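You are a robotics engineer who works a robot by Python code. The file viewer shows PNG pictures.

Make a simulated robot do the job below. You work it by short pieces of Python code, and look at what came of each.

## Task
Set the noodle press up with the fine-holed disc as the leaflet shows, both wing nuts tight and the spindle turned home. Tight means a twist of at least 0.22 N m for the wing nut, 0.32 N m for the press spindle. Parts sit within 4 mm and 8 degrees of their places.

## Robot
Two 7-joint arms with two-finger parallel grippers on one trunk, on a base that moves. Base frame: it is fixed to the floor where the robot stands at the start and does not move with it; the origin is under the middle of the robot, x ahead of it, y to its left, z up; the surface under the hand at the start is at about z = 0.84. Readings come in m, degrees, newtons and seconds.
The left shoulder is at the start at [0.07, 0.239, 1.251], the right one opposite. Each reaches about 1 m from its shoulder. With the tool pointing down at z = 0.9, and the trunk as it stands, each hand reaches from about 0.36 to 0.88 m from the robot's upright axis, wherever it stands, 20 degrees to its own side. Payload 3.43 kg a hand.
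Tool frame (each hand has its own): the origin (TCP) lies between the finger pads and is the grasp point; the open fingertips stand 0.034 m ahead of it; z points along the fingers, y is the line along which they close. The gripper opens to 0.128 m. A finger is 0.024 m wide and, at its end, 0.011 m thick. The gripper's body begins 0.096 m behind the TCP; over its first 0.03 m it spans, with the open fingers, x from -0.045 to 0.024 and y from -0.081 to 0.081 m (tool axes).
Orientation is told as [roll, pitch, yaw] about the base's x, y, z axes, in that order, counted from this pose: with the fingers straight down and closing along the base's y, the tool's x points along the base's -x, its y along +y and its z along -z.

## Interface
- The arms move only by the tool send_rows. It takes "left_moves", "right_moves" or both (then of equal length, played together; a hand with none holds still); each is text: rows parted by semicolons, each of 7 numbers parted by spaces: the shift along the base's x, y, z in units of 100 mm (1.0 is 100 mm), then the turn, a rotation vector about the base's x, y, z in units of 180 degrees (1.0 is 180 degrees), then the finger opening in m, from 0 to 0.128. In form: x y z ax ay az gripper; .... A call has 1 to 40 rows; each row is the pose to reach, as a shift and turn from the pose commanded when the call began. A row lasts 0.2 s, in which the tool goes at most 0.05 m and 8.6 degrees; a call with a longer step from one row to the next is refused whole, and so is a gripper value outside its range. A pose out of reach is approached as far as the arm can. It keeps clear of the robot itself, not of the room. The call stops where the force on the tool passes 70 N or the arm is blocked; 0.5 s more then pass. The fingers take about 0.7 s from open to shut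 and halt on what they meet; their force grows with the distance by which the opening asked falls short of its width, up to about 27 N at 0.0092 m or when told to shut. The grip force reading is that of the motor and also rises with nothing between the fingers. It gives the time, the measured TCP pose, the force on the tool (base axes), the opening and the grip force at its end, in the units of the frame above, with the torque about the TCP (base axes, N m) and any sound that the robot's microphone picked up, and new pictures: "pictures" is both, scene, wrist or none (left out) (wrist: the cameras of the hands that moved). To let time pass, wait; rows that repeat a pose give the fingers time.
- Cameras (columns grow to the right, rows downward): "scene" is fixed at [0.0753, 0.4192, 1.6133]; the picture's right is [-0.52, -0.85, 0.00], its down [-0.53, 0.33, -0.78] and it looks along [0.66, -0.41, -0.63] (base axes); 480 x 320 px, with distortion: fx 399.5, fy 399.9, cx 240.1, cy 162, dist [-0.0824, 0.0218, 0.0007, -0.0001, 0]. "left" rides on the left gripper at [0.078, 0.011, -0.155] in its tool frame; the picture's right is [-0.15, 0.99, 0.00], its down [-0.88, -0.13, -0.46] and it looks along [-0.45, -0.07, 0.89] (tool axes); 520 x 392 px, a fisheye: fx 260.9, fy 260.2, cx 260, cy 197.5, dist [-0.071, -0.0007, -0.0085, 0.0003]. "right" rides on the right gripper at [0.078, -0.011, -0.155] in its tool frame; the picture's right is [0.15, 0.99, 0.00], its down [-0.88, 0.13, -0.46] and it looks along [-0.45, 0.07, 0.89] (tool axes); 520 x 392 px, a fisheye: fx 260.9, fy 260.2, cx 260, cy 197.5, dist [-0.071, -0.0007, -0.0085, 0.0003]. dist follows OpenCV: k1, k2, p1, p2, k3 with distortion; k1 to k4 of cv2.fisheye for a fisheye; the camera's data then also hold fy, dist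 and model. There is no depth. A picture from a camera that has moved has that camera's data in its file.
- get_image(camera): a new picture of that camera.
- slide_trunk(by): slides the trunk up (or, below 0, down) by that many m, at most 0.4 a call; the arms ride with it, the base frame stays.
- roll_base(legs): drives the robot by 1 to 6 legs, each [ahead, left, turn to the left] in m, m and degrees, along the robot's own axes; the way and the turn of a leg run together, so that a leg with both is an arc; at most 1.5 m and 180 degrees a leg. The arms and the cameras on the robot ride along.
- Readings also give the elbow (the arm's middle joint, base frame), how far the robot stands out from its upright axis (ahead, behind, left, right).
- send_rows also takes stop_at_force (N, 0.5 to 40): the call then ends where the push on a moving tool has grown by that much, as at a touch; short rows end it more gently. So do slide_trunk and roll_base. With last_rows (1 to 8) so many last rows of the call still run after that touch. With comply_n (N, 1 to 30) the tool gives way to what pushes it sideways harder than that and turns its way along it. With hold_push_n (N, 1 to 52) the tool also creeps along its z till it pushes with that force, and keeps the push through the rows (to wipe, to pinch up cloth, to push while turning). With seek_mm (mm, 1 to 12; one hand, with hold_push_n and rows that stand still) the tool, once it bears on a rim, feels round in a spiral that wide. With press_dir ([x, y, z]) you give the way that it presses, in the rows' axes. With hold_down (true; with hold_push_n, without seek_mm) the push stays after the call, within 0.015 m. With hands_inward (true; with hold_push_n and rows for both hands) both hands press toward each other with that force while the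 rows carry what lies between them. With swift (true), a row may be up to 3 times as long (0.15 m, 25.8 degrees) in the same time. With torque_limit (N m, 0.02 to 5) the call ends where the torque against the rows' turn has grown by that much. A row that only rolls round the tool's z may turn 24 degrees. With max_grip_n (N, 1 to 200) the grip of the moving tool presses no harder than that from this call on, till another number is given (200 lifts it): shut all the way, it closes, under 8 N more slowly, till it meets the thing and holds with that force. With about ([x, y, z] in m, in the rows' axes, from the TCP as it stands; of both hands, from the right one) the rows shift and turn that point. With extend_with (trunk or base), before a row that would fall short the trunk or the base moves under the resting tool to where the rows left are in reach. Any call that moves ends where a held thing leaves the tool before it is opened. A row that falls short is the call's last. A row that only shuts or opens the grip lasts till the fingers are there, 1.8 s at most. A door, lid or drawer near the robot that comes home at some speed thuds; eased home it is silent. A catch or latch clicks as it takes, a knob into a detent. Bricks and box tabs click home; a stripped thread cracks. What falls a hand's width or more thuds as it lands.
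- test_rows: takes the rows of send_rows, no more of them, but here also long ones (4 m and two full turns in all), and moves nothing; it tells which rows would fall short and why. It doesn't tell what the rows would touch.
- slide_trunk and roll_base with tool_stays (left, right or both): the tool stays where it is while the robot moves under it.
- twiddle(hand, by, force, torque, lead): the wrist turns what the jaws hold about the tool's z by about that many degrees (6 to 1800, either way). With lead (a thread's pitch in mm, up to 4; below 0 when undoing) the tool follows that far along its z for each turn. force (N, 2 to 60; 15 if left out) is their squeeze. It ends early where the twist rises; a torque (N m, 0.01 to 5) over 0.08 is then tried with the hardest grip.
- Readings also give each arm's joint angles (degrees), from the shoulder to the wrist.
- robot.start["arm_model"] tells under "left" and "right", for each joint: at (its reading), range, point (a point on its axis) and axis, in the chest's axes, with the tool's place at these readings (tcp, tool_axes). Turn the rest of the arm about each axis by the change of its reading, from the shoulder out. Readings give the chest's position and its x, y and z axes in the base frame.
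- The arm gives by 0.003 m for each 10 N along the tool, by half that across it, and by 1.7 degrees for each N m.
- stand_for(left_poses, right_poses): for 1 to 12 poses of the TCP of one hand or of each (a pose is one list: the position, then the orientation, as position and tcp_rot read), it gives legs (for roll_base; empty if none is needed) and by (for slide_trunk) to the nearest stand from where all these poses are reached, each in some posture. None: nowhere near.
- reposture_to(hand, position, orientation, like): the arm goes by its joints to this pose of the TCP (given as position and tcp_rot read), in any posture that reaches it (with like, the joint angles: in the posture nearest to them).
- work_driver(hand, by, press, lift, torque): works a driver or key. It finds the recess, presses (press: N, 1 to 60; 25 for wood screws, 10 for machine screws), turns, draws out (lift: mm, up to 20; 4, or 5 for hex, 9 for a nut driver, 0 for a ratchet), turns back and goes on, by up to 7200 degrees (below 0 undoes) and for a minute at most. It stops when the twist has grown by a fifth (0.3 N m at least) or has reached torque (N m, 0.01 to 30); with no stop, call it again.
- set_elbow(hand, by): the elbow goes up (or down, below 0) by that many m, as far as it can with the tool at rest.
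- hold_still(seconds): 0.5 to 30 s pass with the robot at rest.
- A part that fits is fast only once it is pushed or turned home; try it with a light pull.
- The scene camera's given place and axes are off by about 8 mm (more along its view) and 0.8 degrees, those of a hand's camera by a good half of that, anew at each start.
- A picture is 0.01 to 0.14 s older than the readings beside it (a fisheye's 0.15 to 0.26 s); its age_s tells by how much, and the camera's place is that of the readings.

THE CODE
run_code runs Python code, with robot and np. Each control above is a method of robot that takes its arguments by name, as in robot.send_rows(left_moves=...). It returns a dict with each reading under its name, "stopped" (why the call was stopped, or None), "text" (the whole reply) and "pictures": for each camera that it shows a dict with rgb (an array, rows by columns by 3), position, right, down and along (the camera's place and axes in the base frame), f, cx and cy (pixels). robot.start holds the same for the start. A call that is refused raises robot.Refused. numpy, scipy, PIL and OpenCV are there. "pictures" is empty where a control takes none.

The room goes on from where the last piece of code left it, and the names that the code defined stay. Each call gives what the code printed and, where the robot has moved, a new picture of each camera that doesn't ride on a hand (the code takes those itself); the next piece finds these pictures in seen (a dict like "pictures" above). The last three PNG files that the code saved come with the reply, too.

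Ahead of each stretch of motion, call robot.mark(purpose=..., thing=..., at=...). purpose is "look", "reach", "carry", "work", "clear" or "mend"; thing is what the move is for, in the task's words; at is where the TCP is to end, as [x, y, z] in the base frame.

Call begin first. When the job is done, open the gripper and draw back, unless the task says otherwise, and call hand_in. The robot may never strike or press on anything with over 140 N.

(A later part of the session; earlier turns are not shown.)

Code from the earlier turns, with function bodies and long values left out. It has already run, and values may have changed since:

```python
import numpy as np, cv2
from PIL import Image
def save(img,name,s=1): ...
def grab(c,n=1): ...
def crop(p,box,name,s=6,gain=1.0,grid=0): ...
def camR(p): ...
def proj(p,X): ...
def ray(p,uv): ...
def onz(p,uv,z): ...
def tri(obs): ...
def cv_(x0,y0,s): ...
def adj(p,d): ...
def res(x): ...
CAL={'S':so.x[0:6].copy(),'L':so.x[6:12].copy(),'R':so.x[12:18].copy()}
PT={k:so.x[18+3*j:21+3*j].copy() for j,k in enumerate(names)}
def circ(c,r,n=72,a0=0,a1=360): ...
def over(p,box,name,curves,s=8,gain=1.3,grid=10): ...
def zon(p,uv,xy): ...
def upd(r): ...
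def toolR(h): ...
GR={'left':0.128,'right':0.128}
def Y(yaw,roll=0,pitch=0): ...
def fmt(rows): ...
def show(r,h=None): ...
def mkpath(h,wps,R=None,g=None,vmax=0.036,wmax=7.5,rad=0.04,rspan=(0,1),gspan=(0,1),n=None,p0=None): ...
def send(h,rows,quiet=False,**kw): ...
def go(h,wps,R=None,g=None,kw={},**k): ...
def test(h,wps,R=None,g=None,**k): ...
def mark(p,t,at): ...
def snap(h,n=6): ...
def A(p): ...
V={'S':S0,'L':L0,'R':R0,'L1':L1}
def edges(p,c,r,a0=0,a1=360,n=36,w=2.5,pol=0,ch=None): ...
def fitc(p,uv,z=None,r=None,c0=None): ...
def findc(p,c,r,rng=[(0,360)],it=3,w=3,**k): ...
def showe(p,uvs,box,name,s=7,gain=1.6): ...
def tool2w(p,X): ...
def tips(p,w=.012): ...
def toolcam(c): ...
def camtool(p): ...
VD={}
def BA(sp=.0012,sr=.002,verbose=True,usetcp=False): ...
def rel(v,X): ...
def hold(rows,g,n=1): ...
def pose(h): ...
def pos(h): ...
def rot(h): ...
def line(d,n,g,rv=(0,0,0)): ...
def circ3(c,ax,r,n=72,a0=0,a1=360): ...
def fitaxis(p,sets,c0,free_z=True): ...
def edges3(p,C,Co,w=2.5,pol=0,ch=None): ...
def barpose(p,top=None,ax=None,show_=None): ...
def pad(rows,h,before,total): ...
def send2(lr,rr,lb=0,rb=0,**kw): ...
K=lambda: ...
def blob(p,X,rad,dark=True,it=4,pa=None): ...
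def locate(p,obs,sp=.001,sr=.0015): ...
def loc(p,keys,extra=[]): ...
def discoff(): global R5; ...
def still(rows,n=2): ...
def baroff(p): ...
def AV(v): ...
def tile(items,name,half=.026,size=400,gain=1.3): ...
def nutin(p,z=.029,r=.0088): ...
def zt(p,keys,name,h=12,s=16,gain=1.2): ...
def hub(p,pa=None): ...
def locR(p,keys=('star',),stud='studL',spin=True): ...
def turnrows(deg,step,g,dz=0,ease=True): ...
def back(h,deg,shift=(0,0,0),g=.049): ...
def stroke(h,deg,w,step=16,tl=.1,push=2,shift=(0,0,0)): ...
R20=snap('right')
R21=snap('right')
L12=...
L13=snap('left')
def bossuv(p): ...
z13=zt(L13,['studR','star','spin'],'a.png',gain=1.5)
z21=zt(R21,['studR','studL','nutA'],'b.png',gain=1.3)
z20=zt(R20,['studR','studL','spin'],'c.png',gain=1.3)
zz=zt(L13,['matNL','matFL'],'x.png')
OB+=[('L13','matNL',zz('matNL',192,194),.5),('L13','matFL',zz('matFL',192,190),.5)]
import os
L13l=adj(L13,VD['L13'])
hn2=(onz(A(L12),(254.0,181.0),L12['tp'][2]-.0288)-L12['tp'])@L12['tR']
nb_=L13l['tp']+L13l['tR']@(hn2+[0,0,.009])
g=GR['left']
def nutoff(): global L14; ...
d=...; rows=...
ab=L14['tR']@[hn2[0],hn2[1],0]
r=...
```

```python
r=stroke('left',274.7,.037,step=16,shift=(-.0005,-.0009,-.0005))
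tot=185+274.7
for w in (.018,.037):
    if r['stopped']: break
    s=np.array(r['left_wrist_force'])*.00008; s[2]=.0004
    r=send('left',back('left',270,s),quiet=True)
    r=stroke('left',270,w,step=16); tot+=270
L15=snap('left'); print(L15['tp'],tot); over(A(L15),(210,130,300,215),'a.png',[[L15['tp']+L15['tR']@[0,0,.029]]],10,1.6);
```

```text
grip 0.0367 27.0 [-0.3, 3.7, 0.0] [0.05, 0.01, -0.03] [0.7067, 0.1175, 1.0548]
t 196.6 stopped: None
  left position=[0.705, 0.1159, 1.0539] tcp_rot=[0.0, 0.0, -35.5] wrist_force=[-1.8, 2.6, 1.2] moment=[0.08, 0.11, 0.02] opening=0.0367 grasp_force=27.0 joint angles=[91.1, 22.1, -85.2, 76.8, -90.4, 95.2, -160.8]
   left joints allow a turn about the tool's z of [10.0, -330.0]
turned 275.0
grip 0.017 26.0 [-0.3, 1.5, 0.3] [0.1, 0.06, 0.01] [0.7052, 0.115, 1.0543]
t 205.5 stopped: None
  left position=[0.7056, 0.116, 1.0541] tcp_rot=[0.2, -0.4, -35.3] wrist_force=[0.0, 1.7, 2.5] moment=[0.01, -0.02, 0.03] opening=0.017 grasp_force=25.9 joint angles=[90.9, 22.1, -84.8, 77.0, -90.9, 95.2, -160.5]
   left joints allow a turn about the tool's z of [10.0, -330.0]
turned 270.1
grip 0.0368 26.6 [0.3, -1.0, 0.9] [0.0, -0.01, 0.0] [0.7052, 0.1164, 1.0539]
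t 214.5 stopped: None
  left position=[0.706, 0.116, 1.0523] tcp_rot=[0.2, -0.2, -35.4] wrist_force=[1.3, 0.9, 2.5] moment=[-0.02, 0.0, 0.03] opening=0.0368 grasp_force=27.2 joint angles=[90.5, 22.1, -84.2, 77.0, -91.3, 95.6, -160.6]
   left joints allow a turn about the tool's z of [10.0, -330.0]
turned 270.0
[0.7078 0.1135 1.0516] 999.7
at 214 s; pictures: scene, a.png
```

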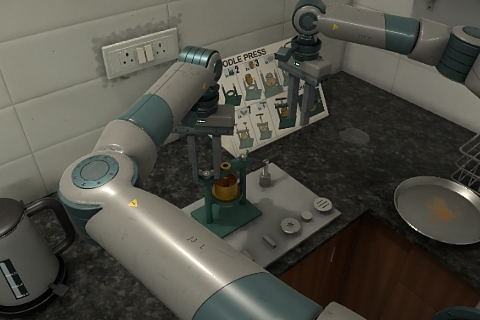

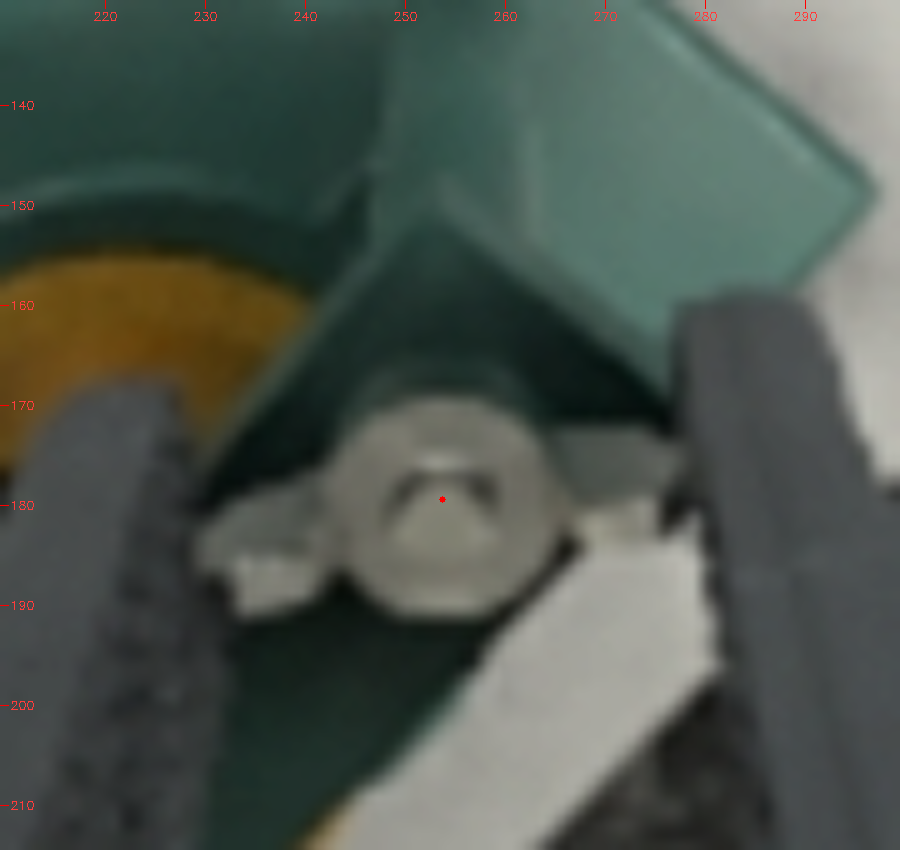

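```python
for w,st in ((.018,14),(.037,10)):
    if r['stopped']: break
    s=np.array(r['left_wrist_force'])*.00005; s[2]=.0006
    r=send('left',back('left',270,s),quiet=True)
    r=stroke('left',270,w,step=st); tot+=270
L15=snap('left'); print(L15['tp'],tot); over(A(L15),(210,130,300,215),'a.png',[[L15['tp']+L15['tR']@[0,0,.029]]],8,1.6);
```

```text
grip 0.0167 24.8 [0.9, -2.1, -0.5] [-0.04, 0.06, 0.06] [0.7058, 0.1162, 1.0525]
t 224.1 stopped: None
  left position=[0.7063, 0.1159, 1.0522] tcp_rot=[0.2, 0.1, -35.1] wrist_force=[-1.7, -1.4, 2.6] moment=[0.02, -0.01, 0.06] opening=0.0167 grasp_force=24.8 joint angles=[90.2, 22.0, -83.9, 76.8, -91.7, 95.9, -160.5]
   left joints allow a turn about the tool's z of [10.0, -330.0]
turned 269.8
grip 0.0368 26.9 [-1.5, -1.8, 1.1] [0.01, 0.04, 0.01] [0.7052, 0.1157, 1.0527]
t 233.4 stopped: stopped in row 20 (left hand): the torque grew by the amount asked; the commanded pose is now the measured one
  left position=[0.7059, 0.1154, 1.0509] tcp_rot=[0.2, -0.3, 60.3] wrist_force=[-2.6, -1.5, -0.1] moment=[-0.04, -0.01, -0.06] opening=0.0368 grasp_force=26.7 joint angles=[89.5, 21.9, -82.8, 76.8, -92.5, 96.8, -65.1]
   left joints allow a turn about the tool's z of [100.0, -240.0]
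   stopped in row 20 (left hand) the torque grew by the amount asked; the commanded pose is now the measured one
turned 174.4
[0.7073 0.1144 1.0516] 1539.7
at 233 s; pictures: scene, a.png
```

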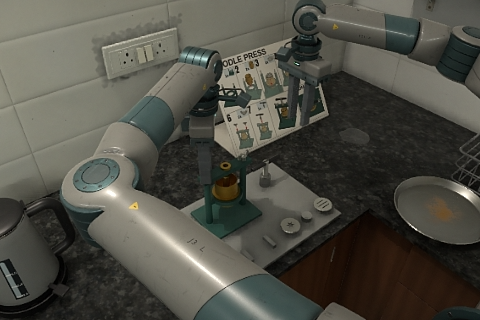

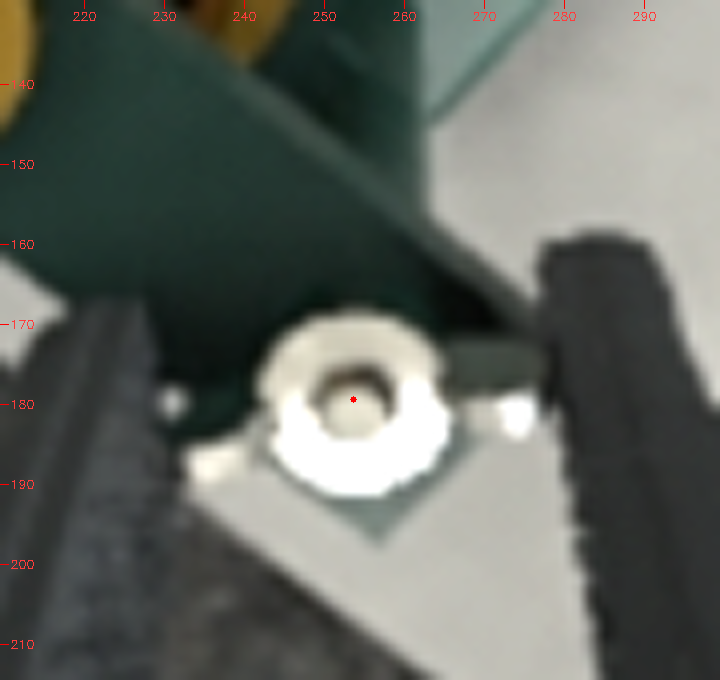

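```python
g=GR['left']
r=send('left',turnrows(-17,1.5,g,ease=False),torque_limit=.48)
L15=snap('left'); over(A(L15),(210,130,300,215),'a.png',[[L15['tp']+L15['tR']@[0,0,.029]]],8,1.6);
```

```text
t 236.8 stopped: None
  left position=[0.7061, 0.1154, 1.0509] tcp_rot=[0.1, -0.2, 44.8] wrist_force=[-2.3, -1.7, 1.7] moment=[-0.01, 0.06, 0.29] opening=0.0368 grasp_force=26.5 joint angles=[89.6, 21.9, -82.9, 76.6, -92.3, 96.7, -80.6]
   left joints allow a turn about the tool's z of [90.0, -250.0]
at 237 s; pictures: scene, a.png
```

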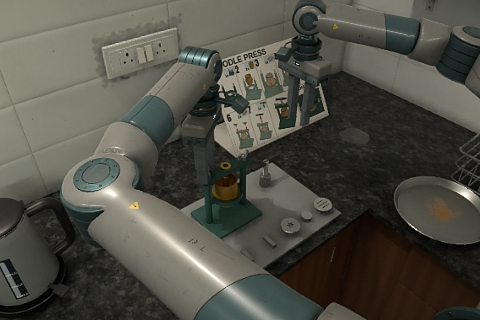

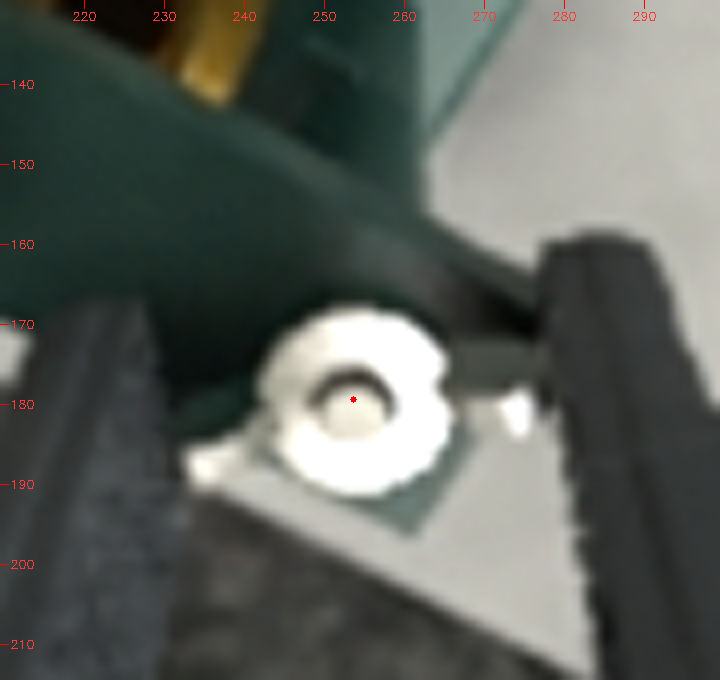

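```python
r=send('left',turnrows(-3,1.5,g,ease=False),torque_limit=.15)
f3=cv_(0,0,3); sp=PT['spin']
a,b=onz(AV('R17'),f3(438,280),.93),onz(AV('R17'),f3(630,406),.93); print(a,b,np.linalg.norm(a-b),np.degrees(np.arctan2(*(b-a)[[1,0]])))
ysp=np.degrees(np.arctan2(*(b-a)[[1,0]]))-180
p=pos('left')
mark('clear','wing nut',[.62,.31,1.10])
r=send('left',line([0,0,0],1,.05),quiet=True)
lr=mkpath('left',[[p[0],p[1],1.105],[.63,.31,1.10]],Y(30),.05,rspan=(.25,1),rad=.025)
t=np.array([sp[0],sp[1],.949])
rr=mkpath('right',[[t[0],t[1],1.04],t],Y(ysp),.034,vmax=.028)
mark('reach','press spindle',t)
r=send2(lr,still(rr,1),0,2)
R22=snap('right')
over(A(R22),(190,70,350,275),'a.png',[[PT['spin']]]+tips(R22),5,1.5);
z22=zt(R22,['spin'],'b.png',h=16,s=12,gain=1.3)
```

```text
t 237.5 stopped: None
  left position=[0.7064, 0.1156, 1.0509] tcp_rot=[0.3, 0.0, 41.7] wrist_force=[-1.6, -1.4, 0.2] moment=[-0.02, 0.04, 0.35] opening=0.0368 grasp_force=26.7 joint angles=[89.6, 21.9, -82.9, 76.6, -92.2, 96.7, -83.7]
   left joints allow a turn about the tool's z of [80.0, -260.0]
[ 0.7645 -0.1425  0.93  ] [ 0.7538 -0.0445  0.93  ] 0.09864877117066712 96.2279562801173
t 242.0 stopped: None
  left position=[0.6287, 0.3105, 1.0993] tcp_rot=[0.1, -0.1, 30.0] wrist_force=[-0.4, 1.0, 0.4] moment=[0.0, 0.0, 0.03] opening=0.0506 grasp_force=0.0 joint angles=[91.6, 47.8, -78.8, 96.3, -87.9, 102.0, -101.1]
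  right position=[0.7603, -0.0932, 0.9497] tcp_rot=[0.0, 0.3, -83.6] wrist_force=[-0.2, -0.7, 0.2] moment=[0.0, -0.02, -0.01] opening=0.0339 grasp_force=0.1 joint angles=[84.8, 13.6, -90.1, 58.2, -93.5, 85.8, -51.8]
   left joints allow a turn about the tool's z of [70.0, -270.0]
   right joints allow a turn about the tool's z of [220.0, -120.0]
at 242 s; pictures: scene, a.png, b.png
```

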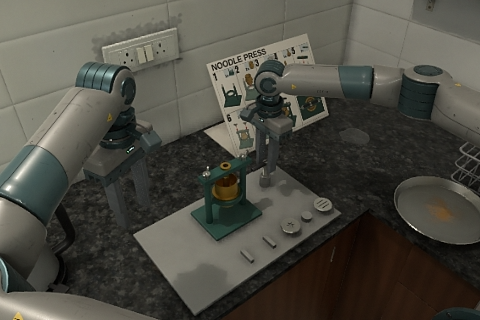

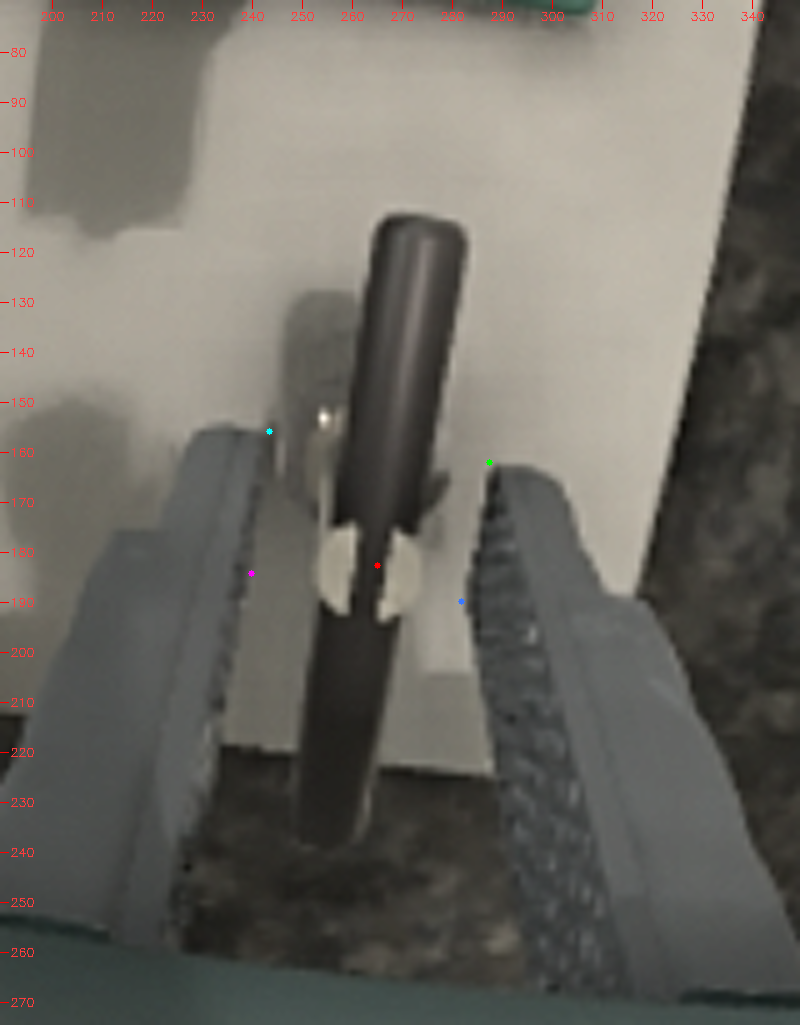

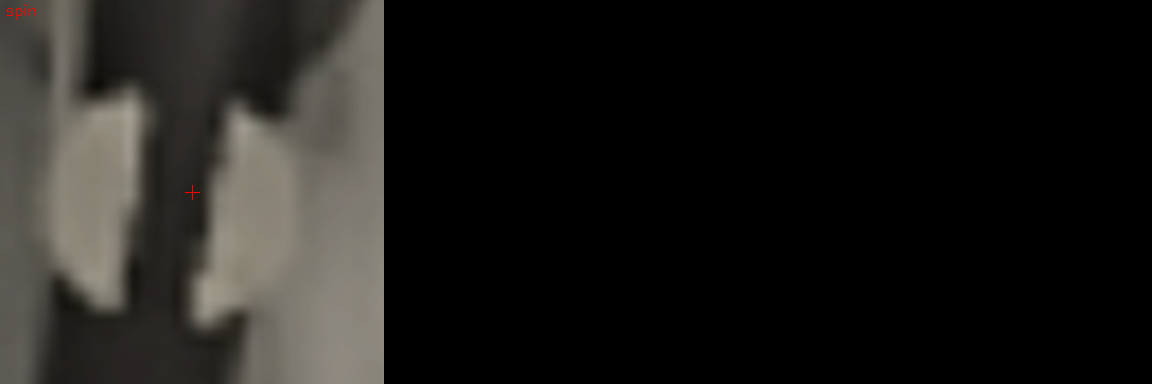

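```python
hs=(onz(A(R22),z22('spin',172,208),R22['tp'][2]-.014)-R22['tp'])@R22['tR']; print(hs,R22['tp'])
s=(R22['tR']@[hs[0],hs[1],0])*10*.7; s[2]=0
r=send('right',still(np.array([[*s,0,0,0,.026],[*s,0,0,0,.019],[*s,0,0,0,.0]]),1))
R23=snap('right'); crop(R23,(220,100,310,250),'b.png',6,1.5,10)
if .011<r['right_opening']<.017:
    p=(R23['tp']+np.array(r['right_position']))/2; c=PT['boss']
    mark('carry','press spindle',[c[0],c[1],1.09])
    rows=mkpath('right',[[p[0],p[1],1.165],[c[0],c[1],1.165],[c[0],c[1],1.125]],Y(33),rspan=(.17,1),rad=.04,vmax=.028,wmax=8.4,p0=p); print(len(rows))
    r=send('right',still(rows,3))
    R24=snap('right'); ks=['studL','studR','star','slot','matFR','matNL','boss']
    over(A(R24),(100,0,460,280),'a.png',K(),4,1.3,20)
    L16=snap('left'); S6=snap('scene',12)
    im1=crop(L16,(10,80,150,200),'c.png',6,1.6,10); im2=crop(S6,(195,115,260,187),'c.png',10,1.6,10)
    Image.fromarray(np.hstack([im1,im2])).save('c.png')
```

```text
[-0.0003  0.0001  0.014 ] [ 0.7585 -0.0949  0.9494]
t 243.4 stopped: None
  right position=[0.7586, -0.0924, 0.9499] tcp_rot=[-0.1, 0.2, -83.6] wrist_force=[-0.3, 0.5, 0.5] moment=[0.02, 0.0, -0.01] opening=0.0139 grasp_force=27.2 joint angles=[84.8, 13.5, -90.2, 58.1, -93.5, 85.9, -51.7]
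   left_mean force [0.08, 0.1, 0.23]
   right_mean force [0.26, 0.25, 0.07]
   right joints allow a turn about the tool's z of [220.0, -120.0]
29
t 249.9 stopped: None
  right position=[0.7137, 0.0607, 1.1236] tcp_rot=[0.0, 0.2, 33.0] wrist_force=[-0.8, -0.3, -1.4] moment=[-0.02, 0.02, 0.02] opening=0.0139 grasp_force=27.3 joint angles=[97.4, -1.2, -84.2, 53.9, -87.4, 98.7, -157.3]
   left_mean force [0.07, 0.18, 0.41]
   right_mean force [-0.12, 0.26, -1.21]
   right joints allow a turn about the tool's z of [330.0, -10.0]
at 250 s; pictures: scene, b.png, a.png, c.png
```

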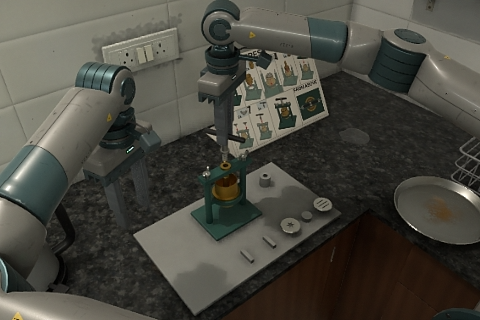

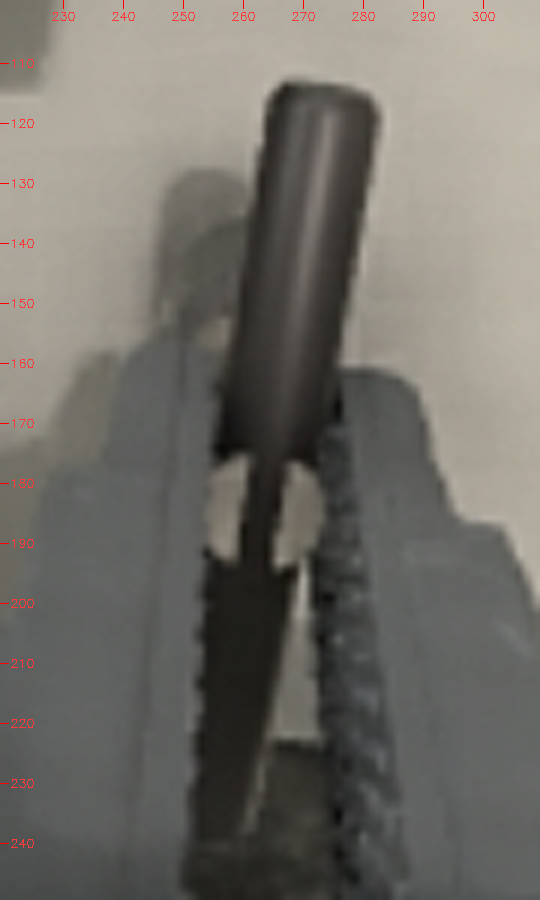

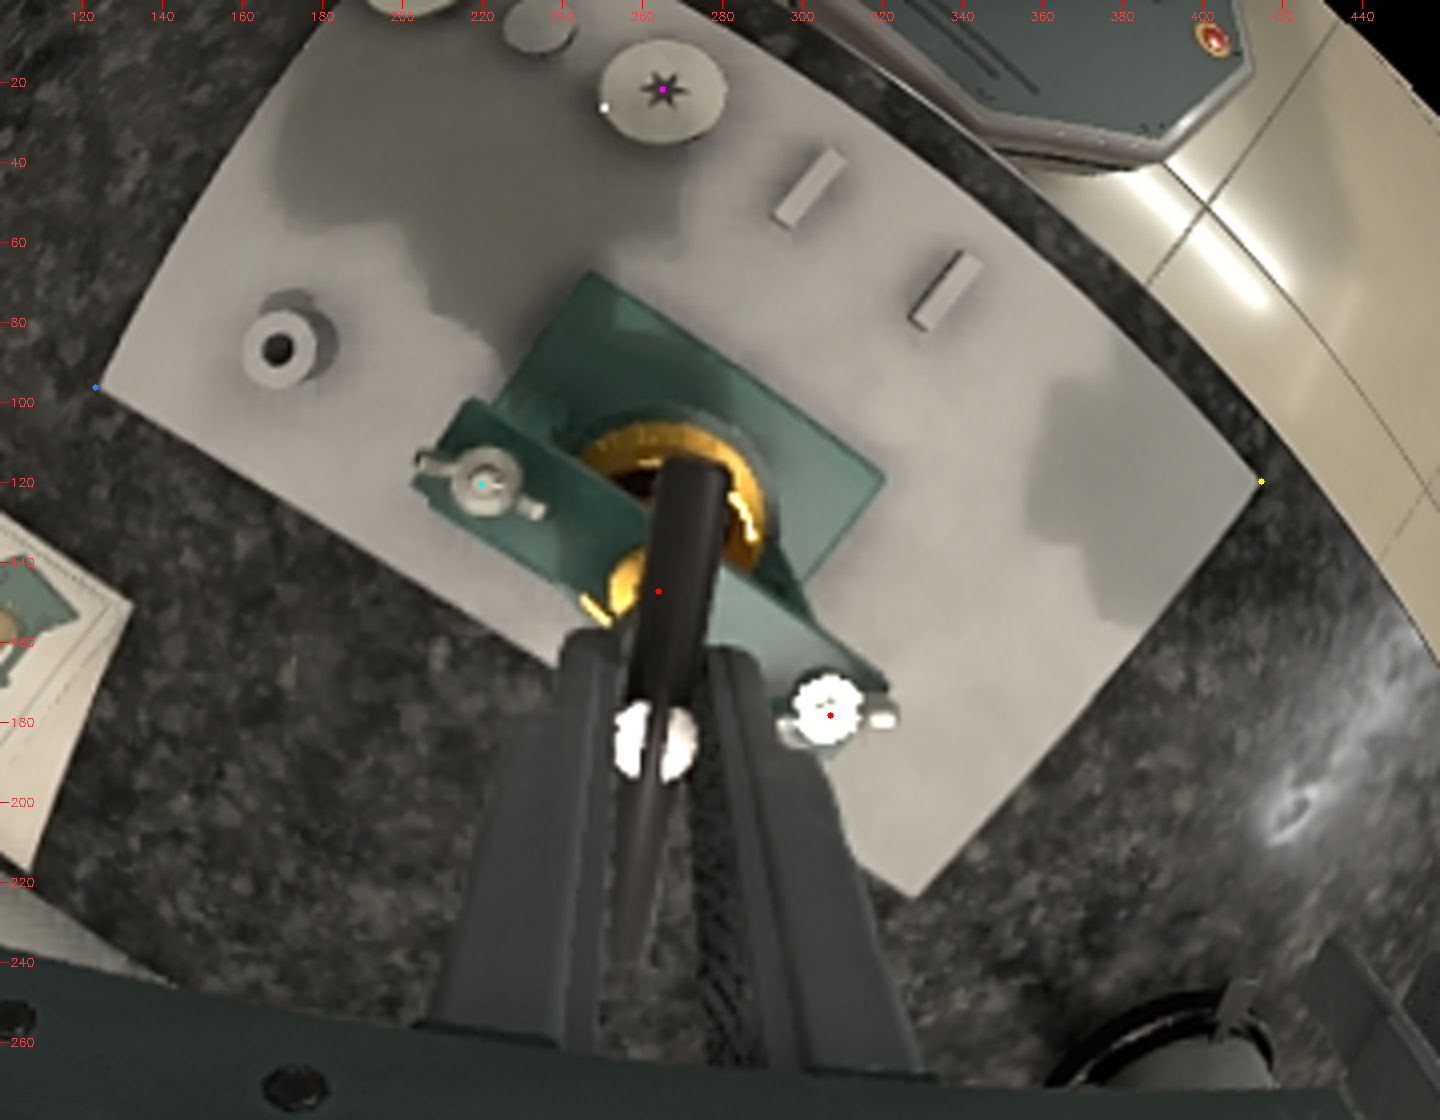

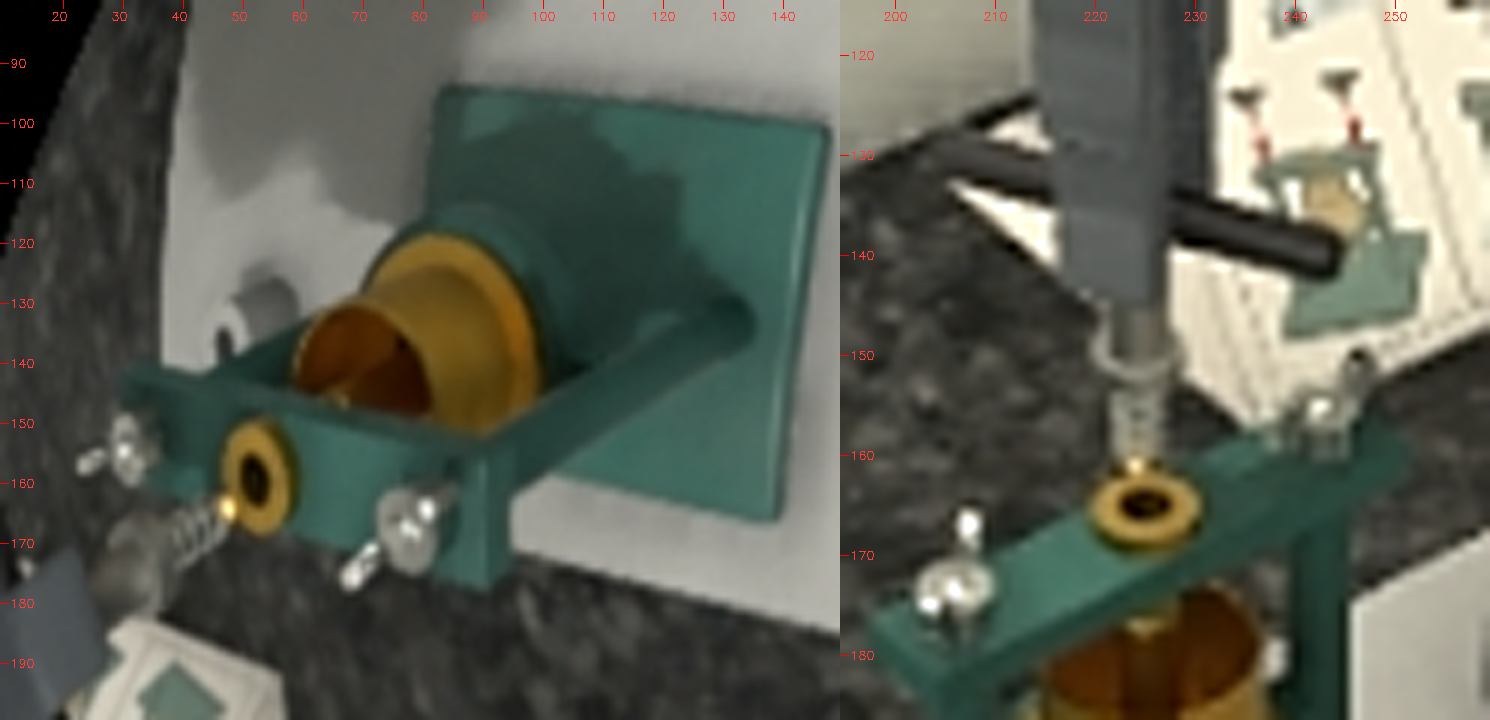

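```python
PT['hubL']=PT['studL']-[0,0,.0048]; PT['hubR']=PT['studR']-[0,0,.0048]
def hubuv(p,k,wing):
    q,sd,e=findc(p,PT[k],.009,[(wing+35,wing+145),(wing+215,wing+325)],pol=-1,ch=[1,0,0],w=2); print(k,q-np.r_[PT[k],0],round(sd,5)); return proj(A(p),q[:3])[0]
def locS(p):
    return locate(p,[(PT['hubL'],hubuv(p,'hubL',132)),(PT['hubR'],hubuv(p,'hubR',107)),(PT['star'],blob(p,PT['star'],.015))],sp=.0012,sr=.0008)
R24l=locS(R24)
hs=(onz(A(R23),(263.1,184.7),R23['tp'][2]-.0142)-R23['tp'])@R23['tR']; axs=np.array([0,0,-1.])@R23['tR']; axs[1]=0; print(hs,axs)
def spt(p,h): return p['tp']+p['tR']@(hs+axs*h)
print(spt(R24l,.078)-PT['boss'])
z24=zt(R24l,['hubR','hubL','boss'],'a.png',gain=1.0)
M=[circ(spt(R24l,.078),.0045,16),circ(spt(R24l,.065),.006,16),circ(spt(R24l,.048),.0105,24),circ(PT['boss'],.006,16)]
over(A(S6),(208,138,242,174),'b.png',M,24,1.6);
L16l=locate(L16,[(PT['boss'],bossuv(L16))])
over(A(L16l),(18,144,64,188),'c.png',M,20,2.0);
```

```text
hubL [0.     0.0003 0.     0.0094] 0.00033
hubR [-0.0002  0.0002  0.      0.009 ] 0.00013
located [0.714  0.0595 1.1239] shift [-0.0001 -0.0003  0.0003] res [-0.1 -0.1 -0.   0.2  0.2 -0.3]
[-0.001   0.      0.0142] [-0.002  0.     1.   ]
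[ 0.0024 -0.0004  0.012 ]
boss [0.7117 0.0617 1.0197 0.0134] 0.00091 [0.7131 0.0606 1.0197 0.0056] 0.0002
located [0.63   0.3096 1.0985] shift [-0.0004 -0.0002 -0.0001] res [-0.  -0.1]
at 250 s; pictures: a.png, b.png, c.png
```

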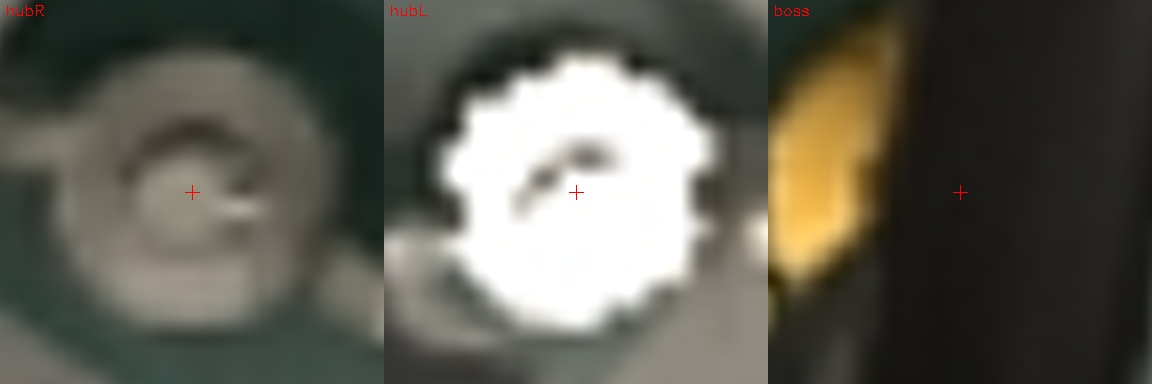

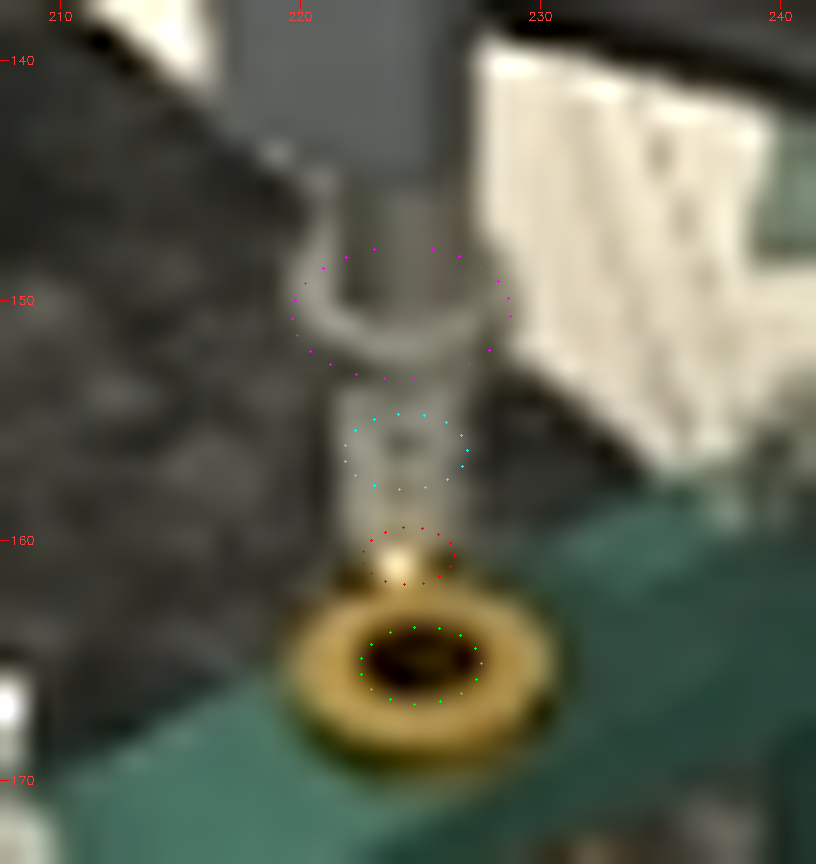

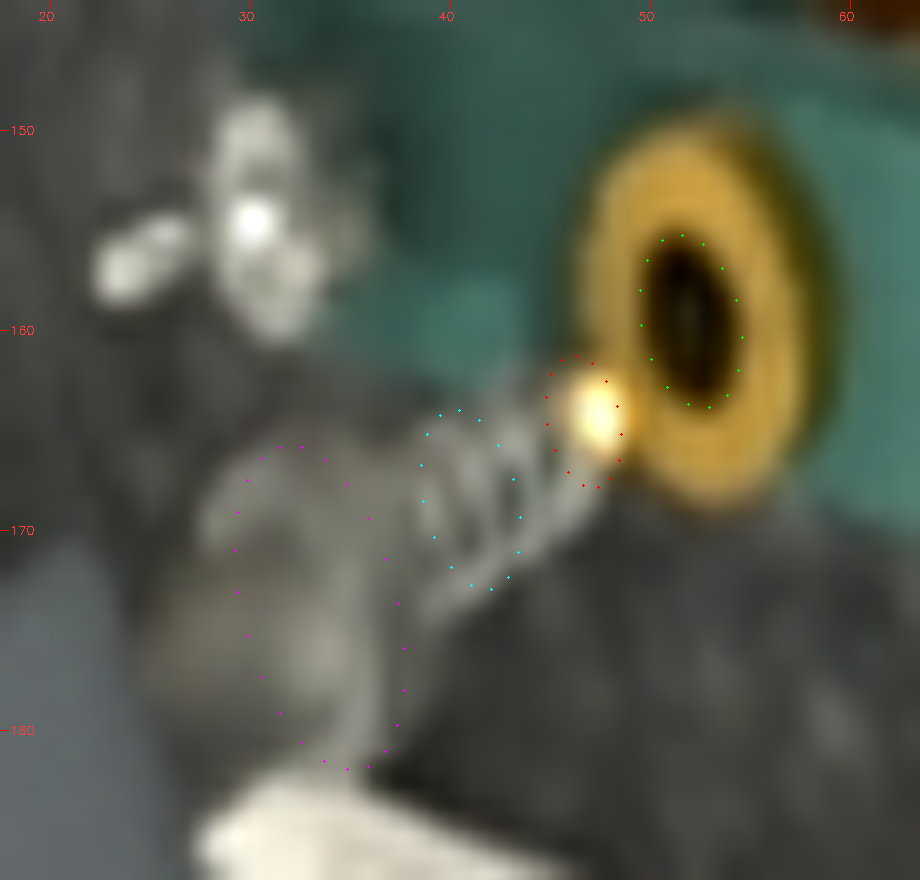

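```python
g=GR['right']
rows=line([-.0021,.0002,-.0095],3,g); rows[:,:2]=rows[-1,:2]
r=send('right',still(rows,3))
R25=locS(snap('right')); d=spt(R25,.078)-PT['boss']; print(d)
if np.hypot(d[0],d[1])<.0012:
    rows=line([0,0,-.034],12,g); rows[:,0]=-d[0]*7; rows[:,1]=-d[1]*7
    rows=np.vstack([[rows[0,0],rows[0,1],-.005,0,0,0,g],rows])
    r=send('right',rows,stop_at_force=4)
    R25=locS(snap('right')); d=spt(R25,.078)-PT['boss']; print(d)
def sideviews(p):
    global L16,S6
    L16=snap('left'); S6=snap('scene',12)
    M=[circ(spt(p,.048),.0105,24),circ(PT['boss'],.0127,24)]
    a=over(A(S6),(205,138,245,182),'b.png',M,16,1.6); b=over(A(L16),(18,144,68,188),'b.png',M,16,2.0)
    Image.fromarray(np.hstack([a,b])).save('b.png')
sideviews(R25); crop(R25,(190,90,340,250),'a.png',5,1.4,10);
```

```text
t 251.2 stopped: None
  right position=[0.7122, 0.0587, 1.1144] tcp_rot=[0.0, 0.2, 33.0] wrist_force=[-0.2, -0.1, -1.6] moment=[-0.03, 0.0, 0.0] opening=0.0139 grasp_force=26.9 joint angles=[96.7, -0.8, -84.5, 54.9, -87.7, 98.1, -156.7]
   left_mean force [0.01, -0.13, -0.03]
   right_mean force [0.28, 0.03, -0.91]
   right joints allow a turn about the tool's z of [330.0, -10.0]
hubL [0.0013 0.0012 0.     0.0095] 0.00028
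hubR [0.0012 0.0008 0.     0.0089] 0.00016
located [0.7129 0.0592 1.1143] shift [-0.0012 -0.0009 -0.0002] res [-0.  -0.1  0.1  0.1 -0.  -0.3]
[ 0.0013 -0.0006  0.0025]
at 251 s; pictures: scene, b.png, a.png
```

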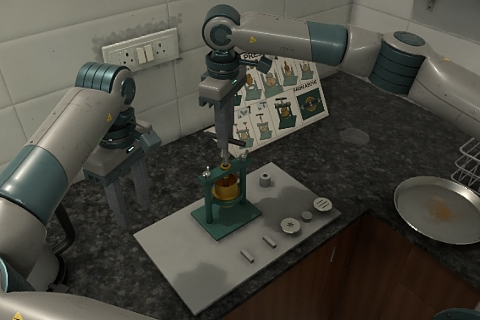

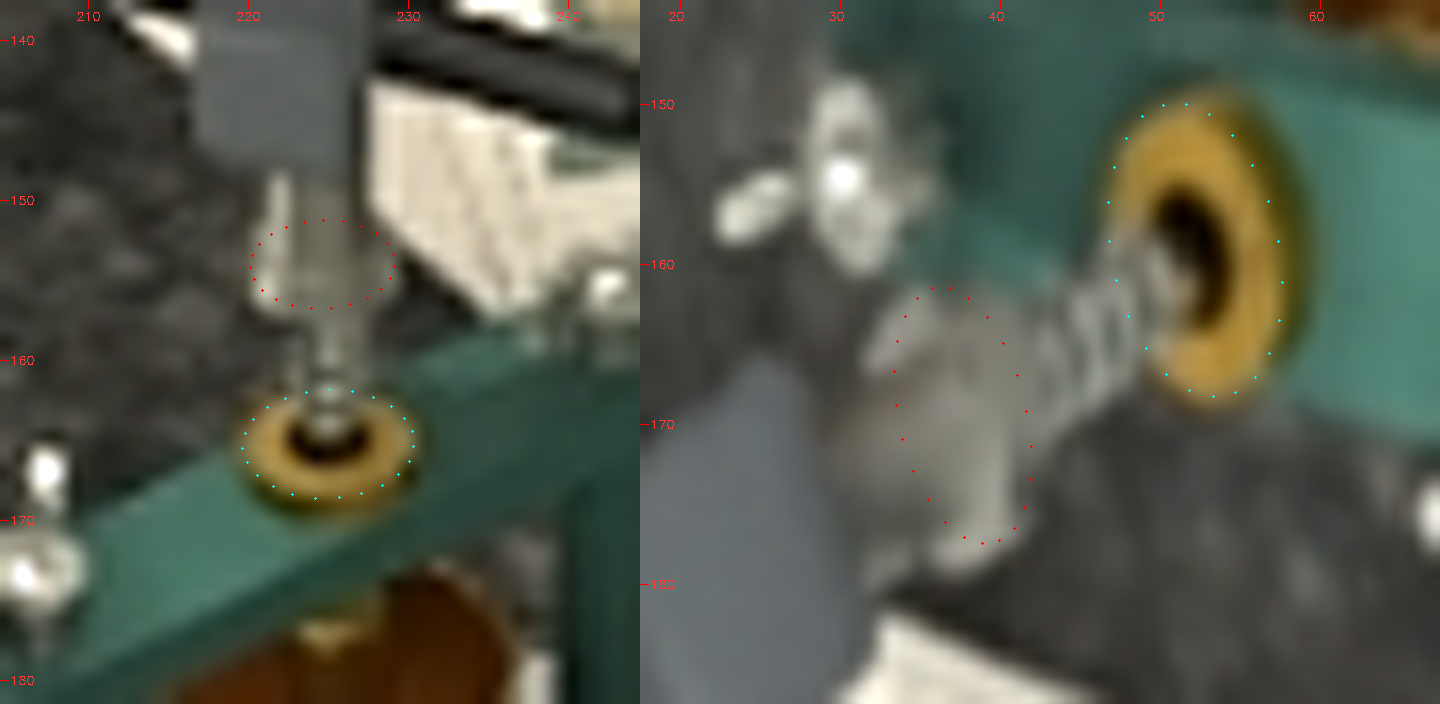

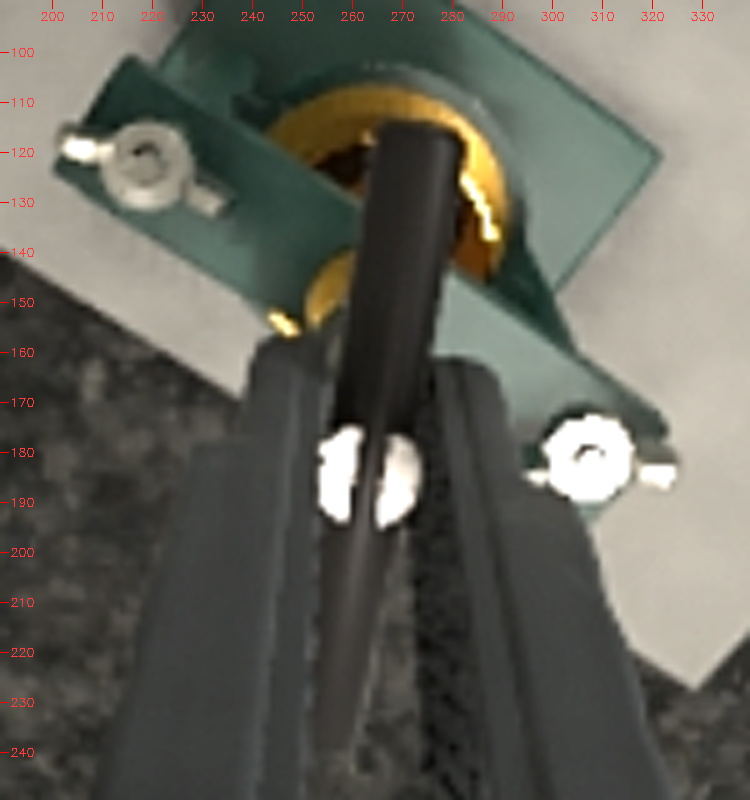

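```python
rows=line([0,0,-.034],12,g); rows[:,0]=-.011; rows[:,1]=.005
rows=np.vstack([[rows[0,0],rows[0,1],-.003,0,0,0,g],[rows[0,0],rows[0,1],-.01,0,0,0,g],rows])
r=send('right',rows,stop_at_force=4)
R25=locS(snap('right')); d=spt(R25,.078)-PT['boss']; print(d)
sideviews(R25); crop(R25,(190,90,340,250),'a.png',5,1.4,10);
```

```text
t 253.6 stopped: stopped in row 9 (right hand): the force on the tool changed by as much as was asked; the commanded pose now lies on the row's line, as far along as the tool got
  right position=[0.7122, 0.062, 1.0996] tcp_rot=[-0.1, 0.1, 33.0] wrist_force=[4.5, 1.4, -1.1] moment=[0.08, 0.09, -0.02] opening=0.0139 grasp_force=26.9 joint angles=[95.7, -0.3, -85.0, 56.6, -88.3, 97.0, -155.7]
   right joints allow a turn about the tool's z of [330.0, -10.0]
   stopped in row 9 (right hand) the force on the tool changed by as much as was asked; the commanded pose now lies on the row's line, as far along as the tool got
hubL [0.001  0.001  0.     0.0091] 0.00058
hubR [0.001  0.0003 0.     0.0091] 0.00011
located [0.7117 0.0601 1.1   ] shift [-0.0009 -0.0005 -0.0005] res [-0.2 -0.1  0.1  0.2  0.2 -0.3]
[ 0.0003  0.0001 -0.0119]
at 254 s; pictures: scene, b.png, a.png
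```

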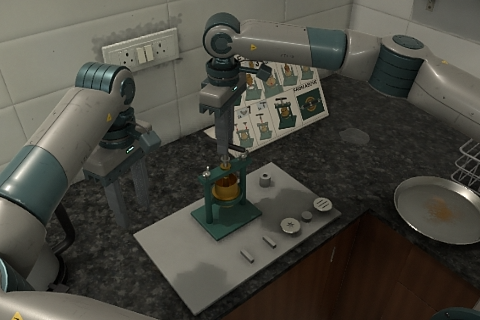

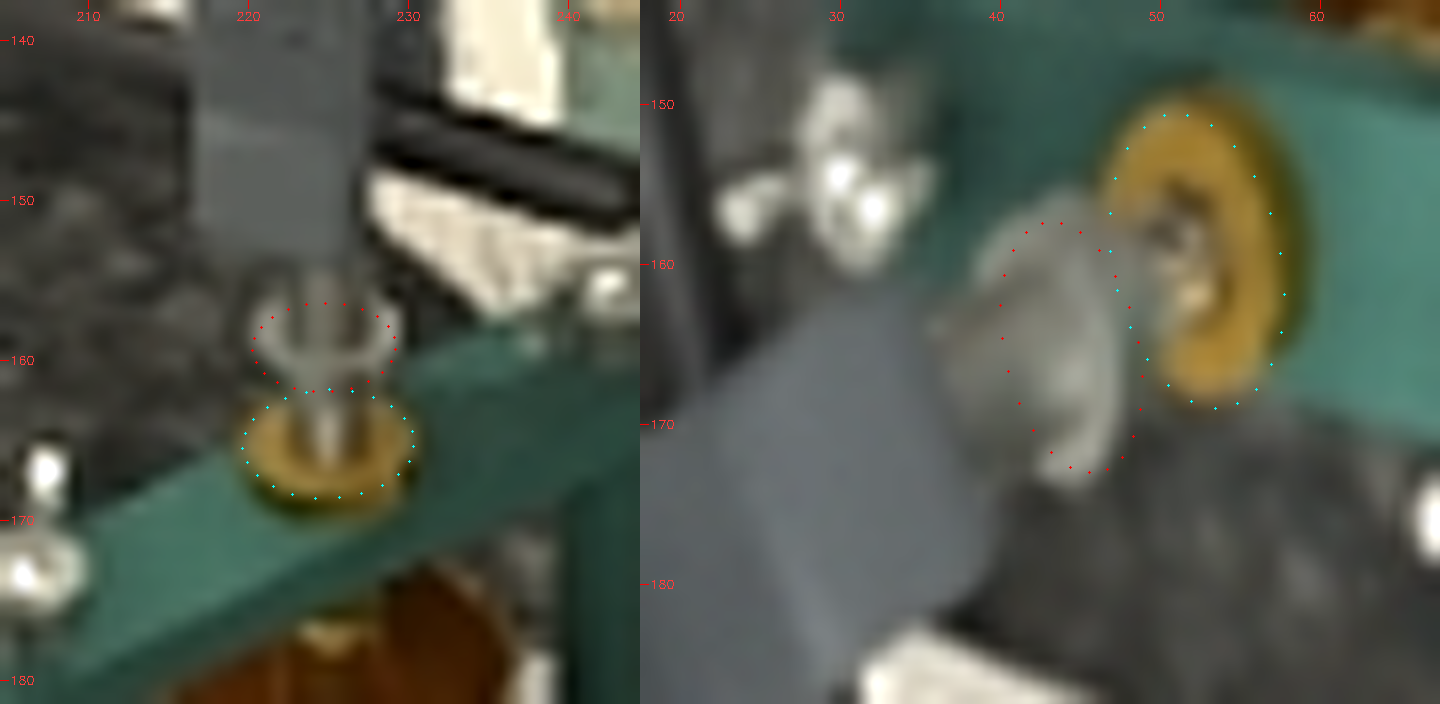

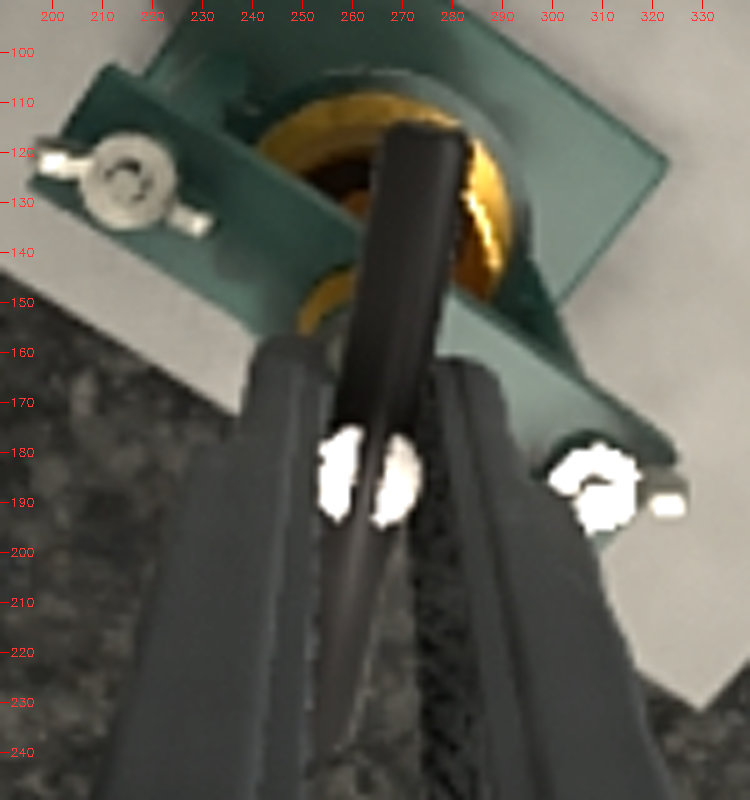

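```python
ab=R25['tR']@[hs[0],hs[1],0]; ab[2]=0
mark('work','press spindle',[.712,.0606,1.084])
rows=turnrows(-320,14,g); rows[:,0]=.005; rows[:,1]=.0015
try: r=send('right',still(rows,2),about=[float(v) for v in ab],hold_push_n=3,torque_limit=.12)
except robot.Refused as e:
    print('refused',e)
R26=locS(snap('right')); d=spt(R26,.078)-PT['boss']; print(d)
sideviews(R26); crop(R26,(190,90,340,250),'a.png',5,1.4,10);
```

```text
t 259.7 stopped: None
  right position=[0.7123, 0.0602, 1.0953] tcp_rot=[-0.1, -0.2, 72.8] wrist_force=[5.1, 2.1, 2.5] moment=[-0.14, -0.16, 0.09] opening=0.0139 grasp_force=26.9 joint angles=[97.7, -0.1, -90.3, 56.7, -83.5, 93.5, 164.1]
   left_mean force [0.03, 0.14, -0.17]
   right_mean force [5.11, 1.27, 1.04]
   right joints allow a turn about the tool's z of [10.0, -330.0]
hubL [0.0017 0.0008 0.     0.0094] 0.00068
hubR [ 0.0011 -0.      0.      0.009 ] 0.0002
located [0.7121 0.0596 1.0955] shift [-0.0013  0.     -0.0007] res [ 0.3 -0.4 -0.3  0.1  0.2  0.2]
[ 0.0001  0.0004 -0.0164]
at 260 s; pictures: scene, b.png, a.png
```

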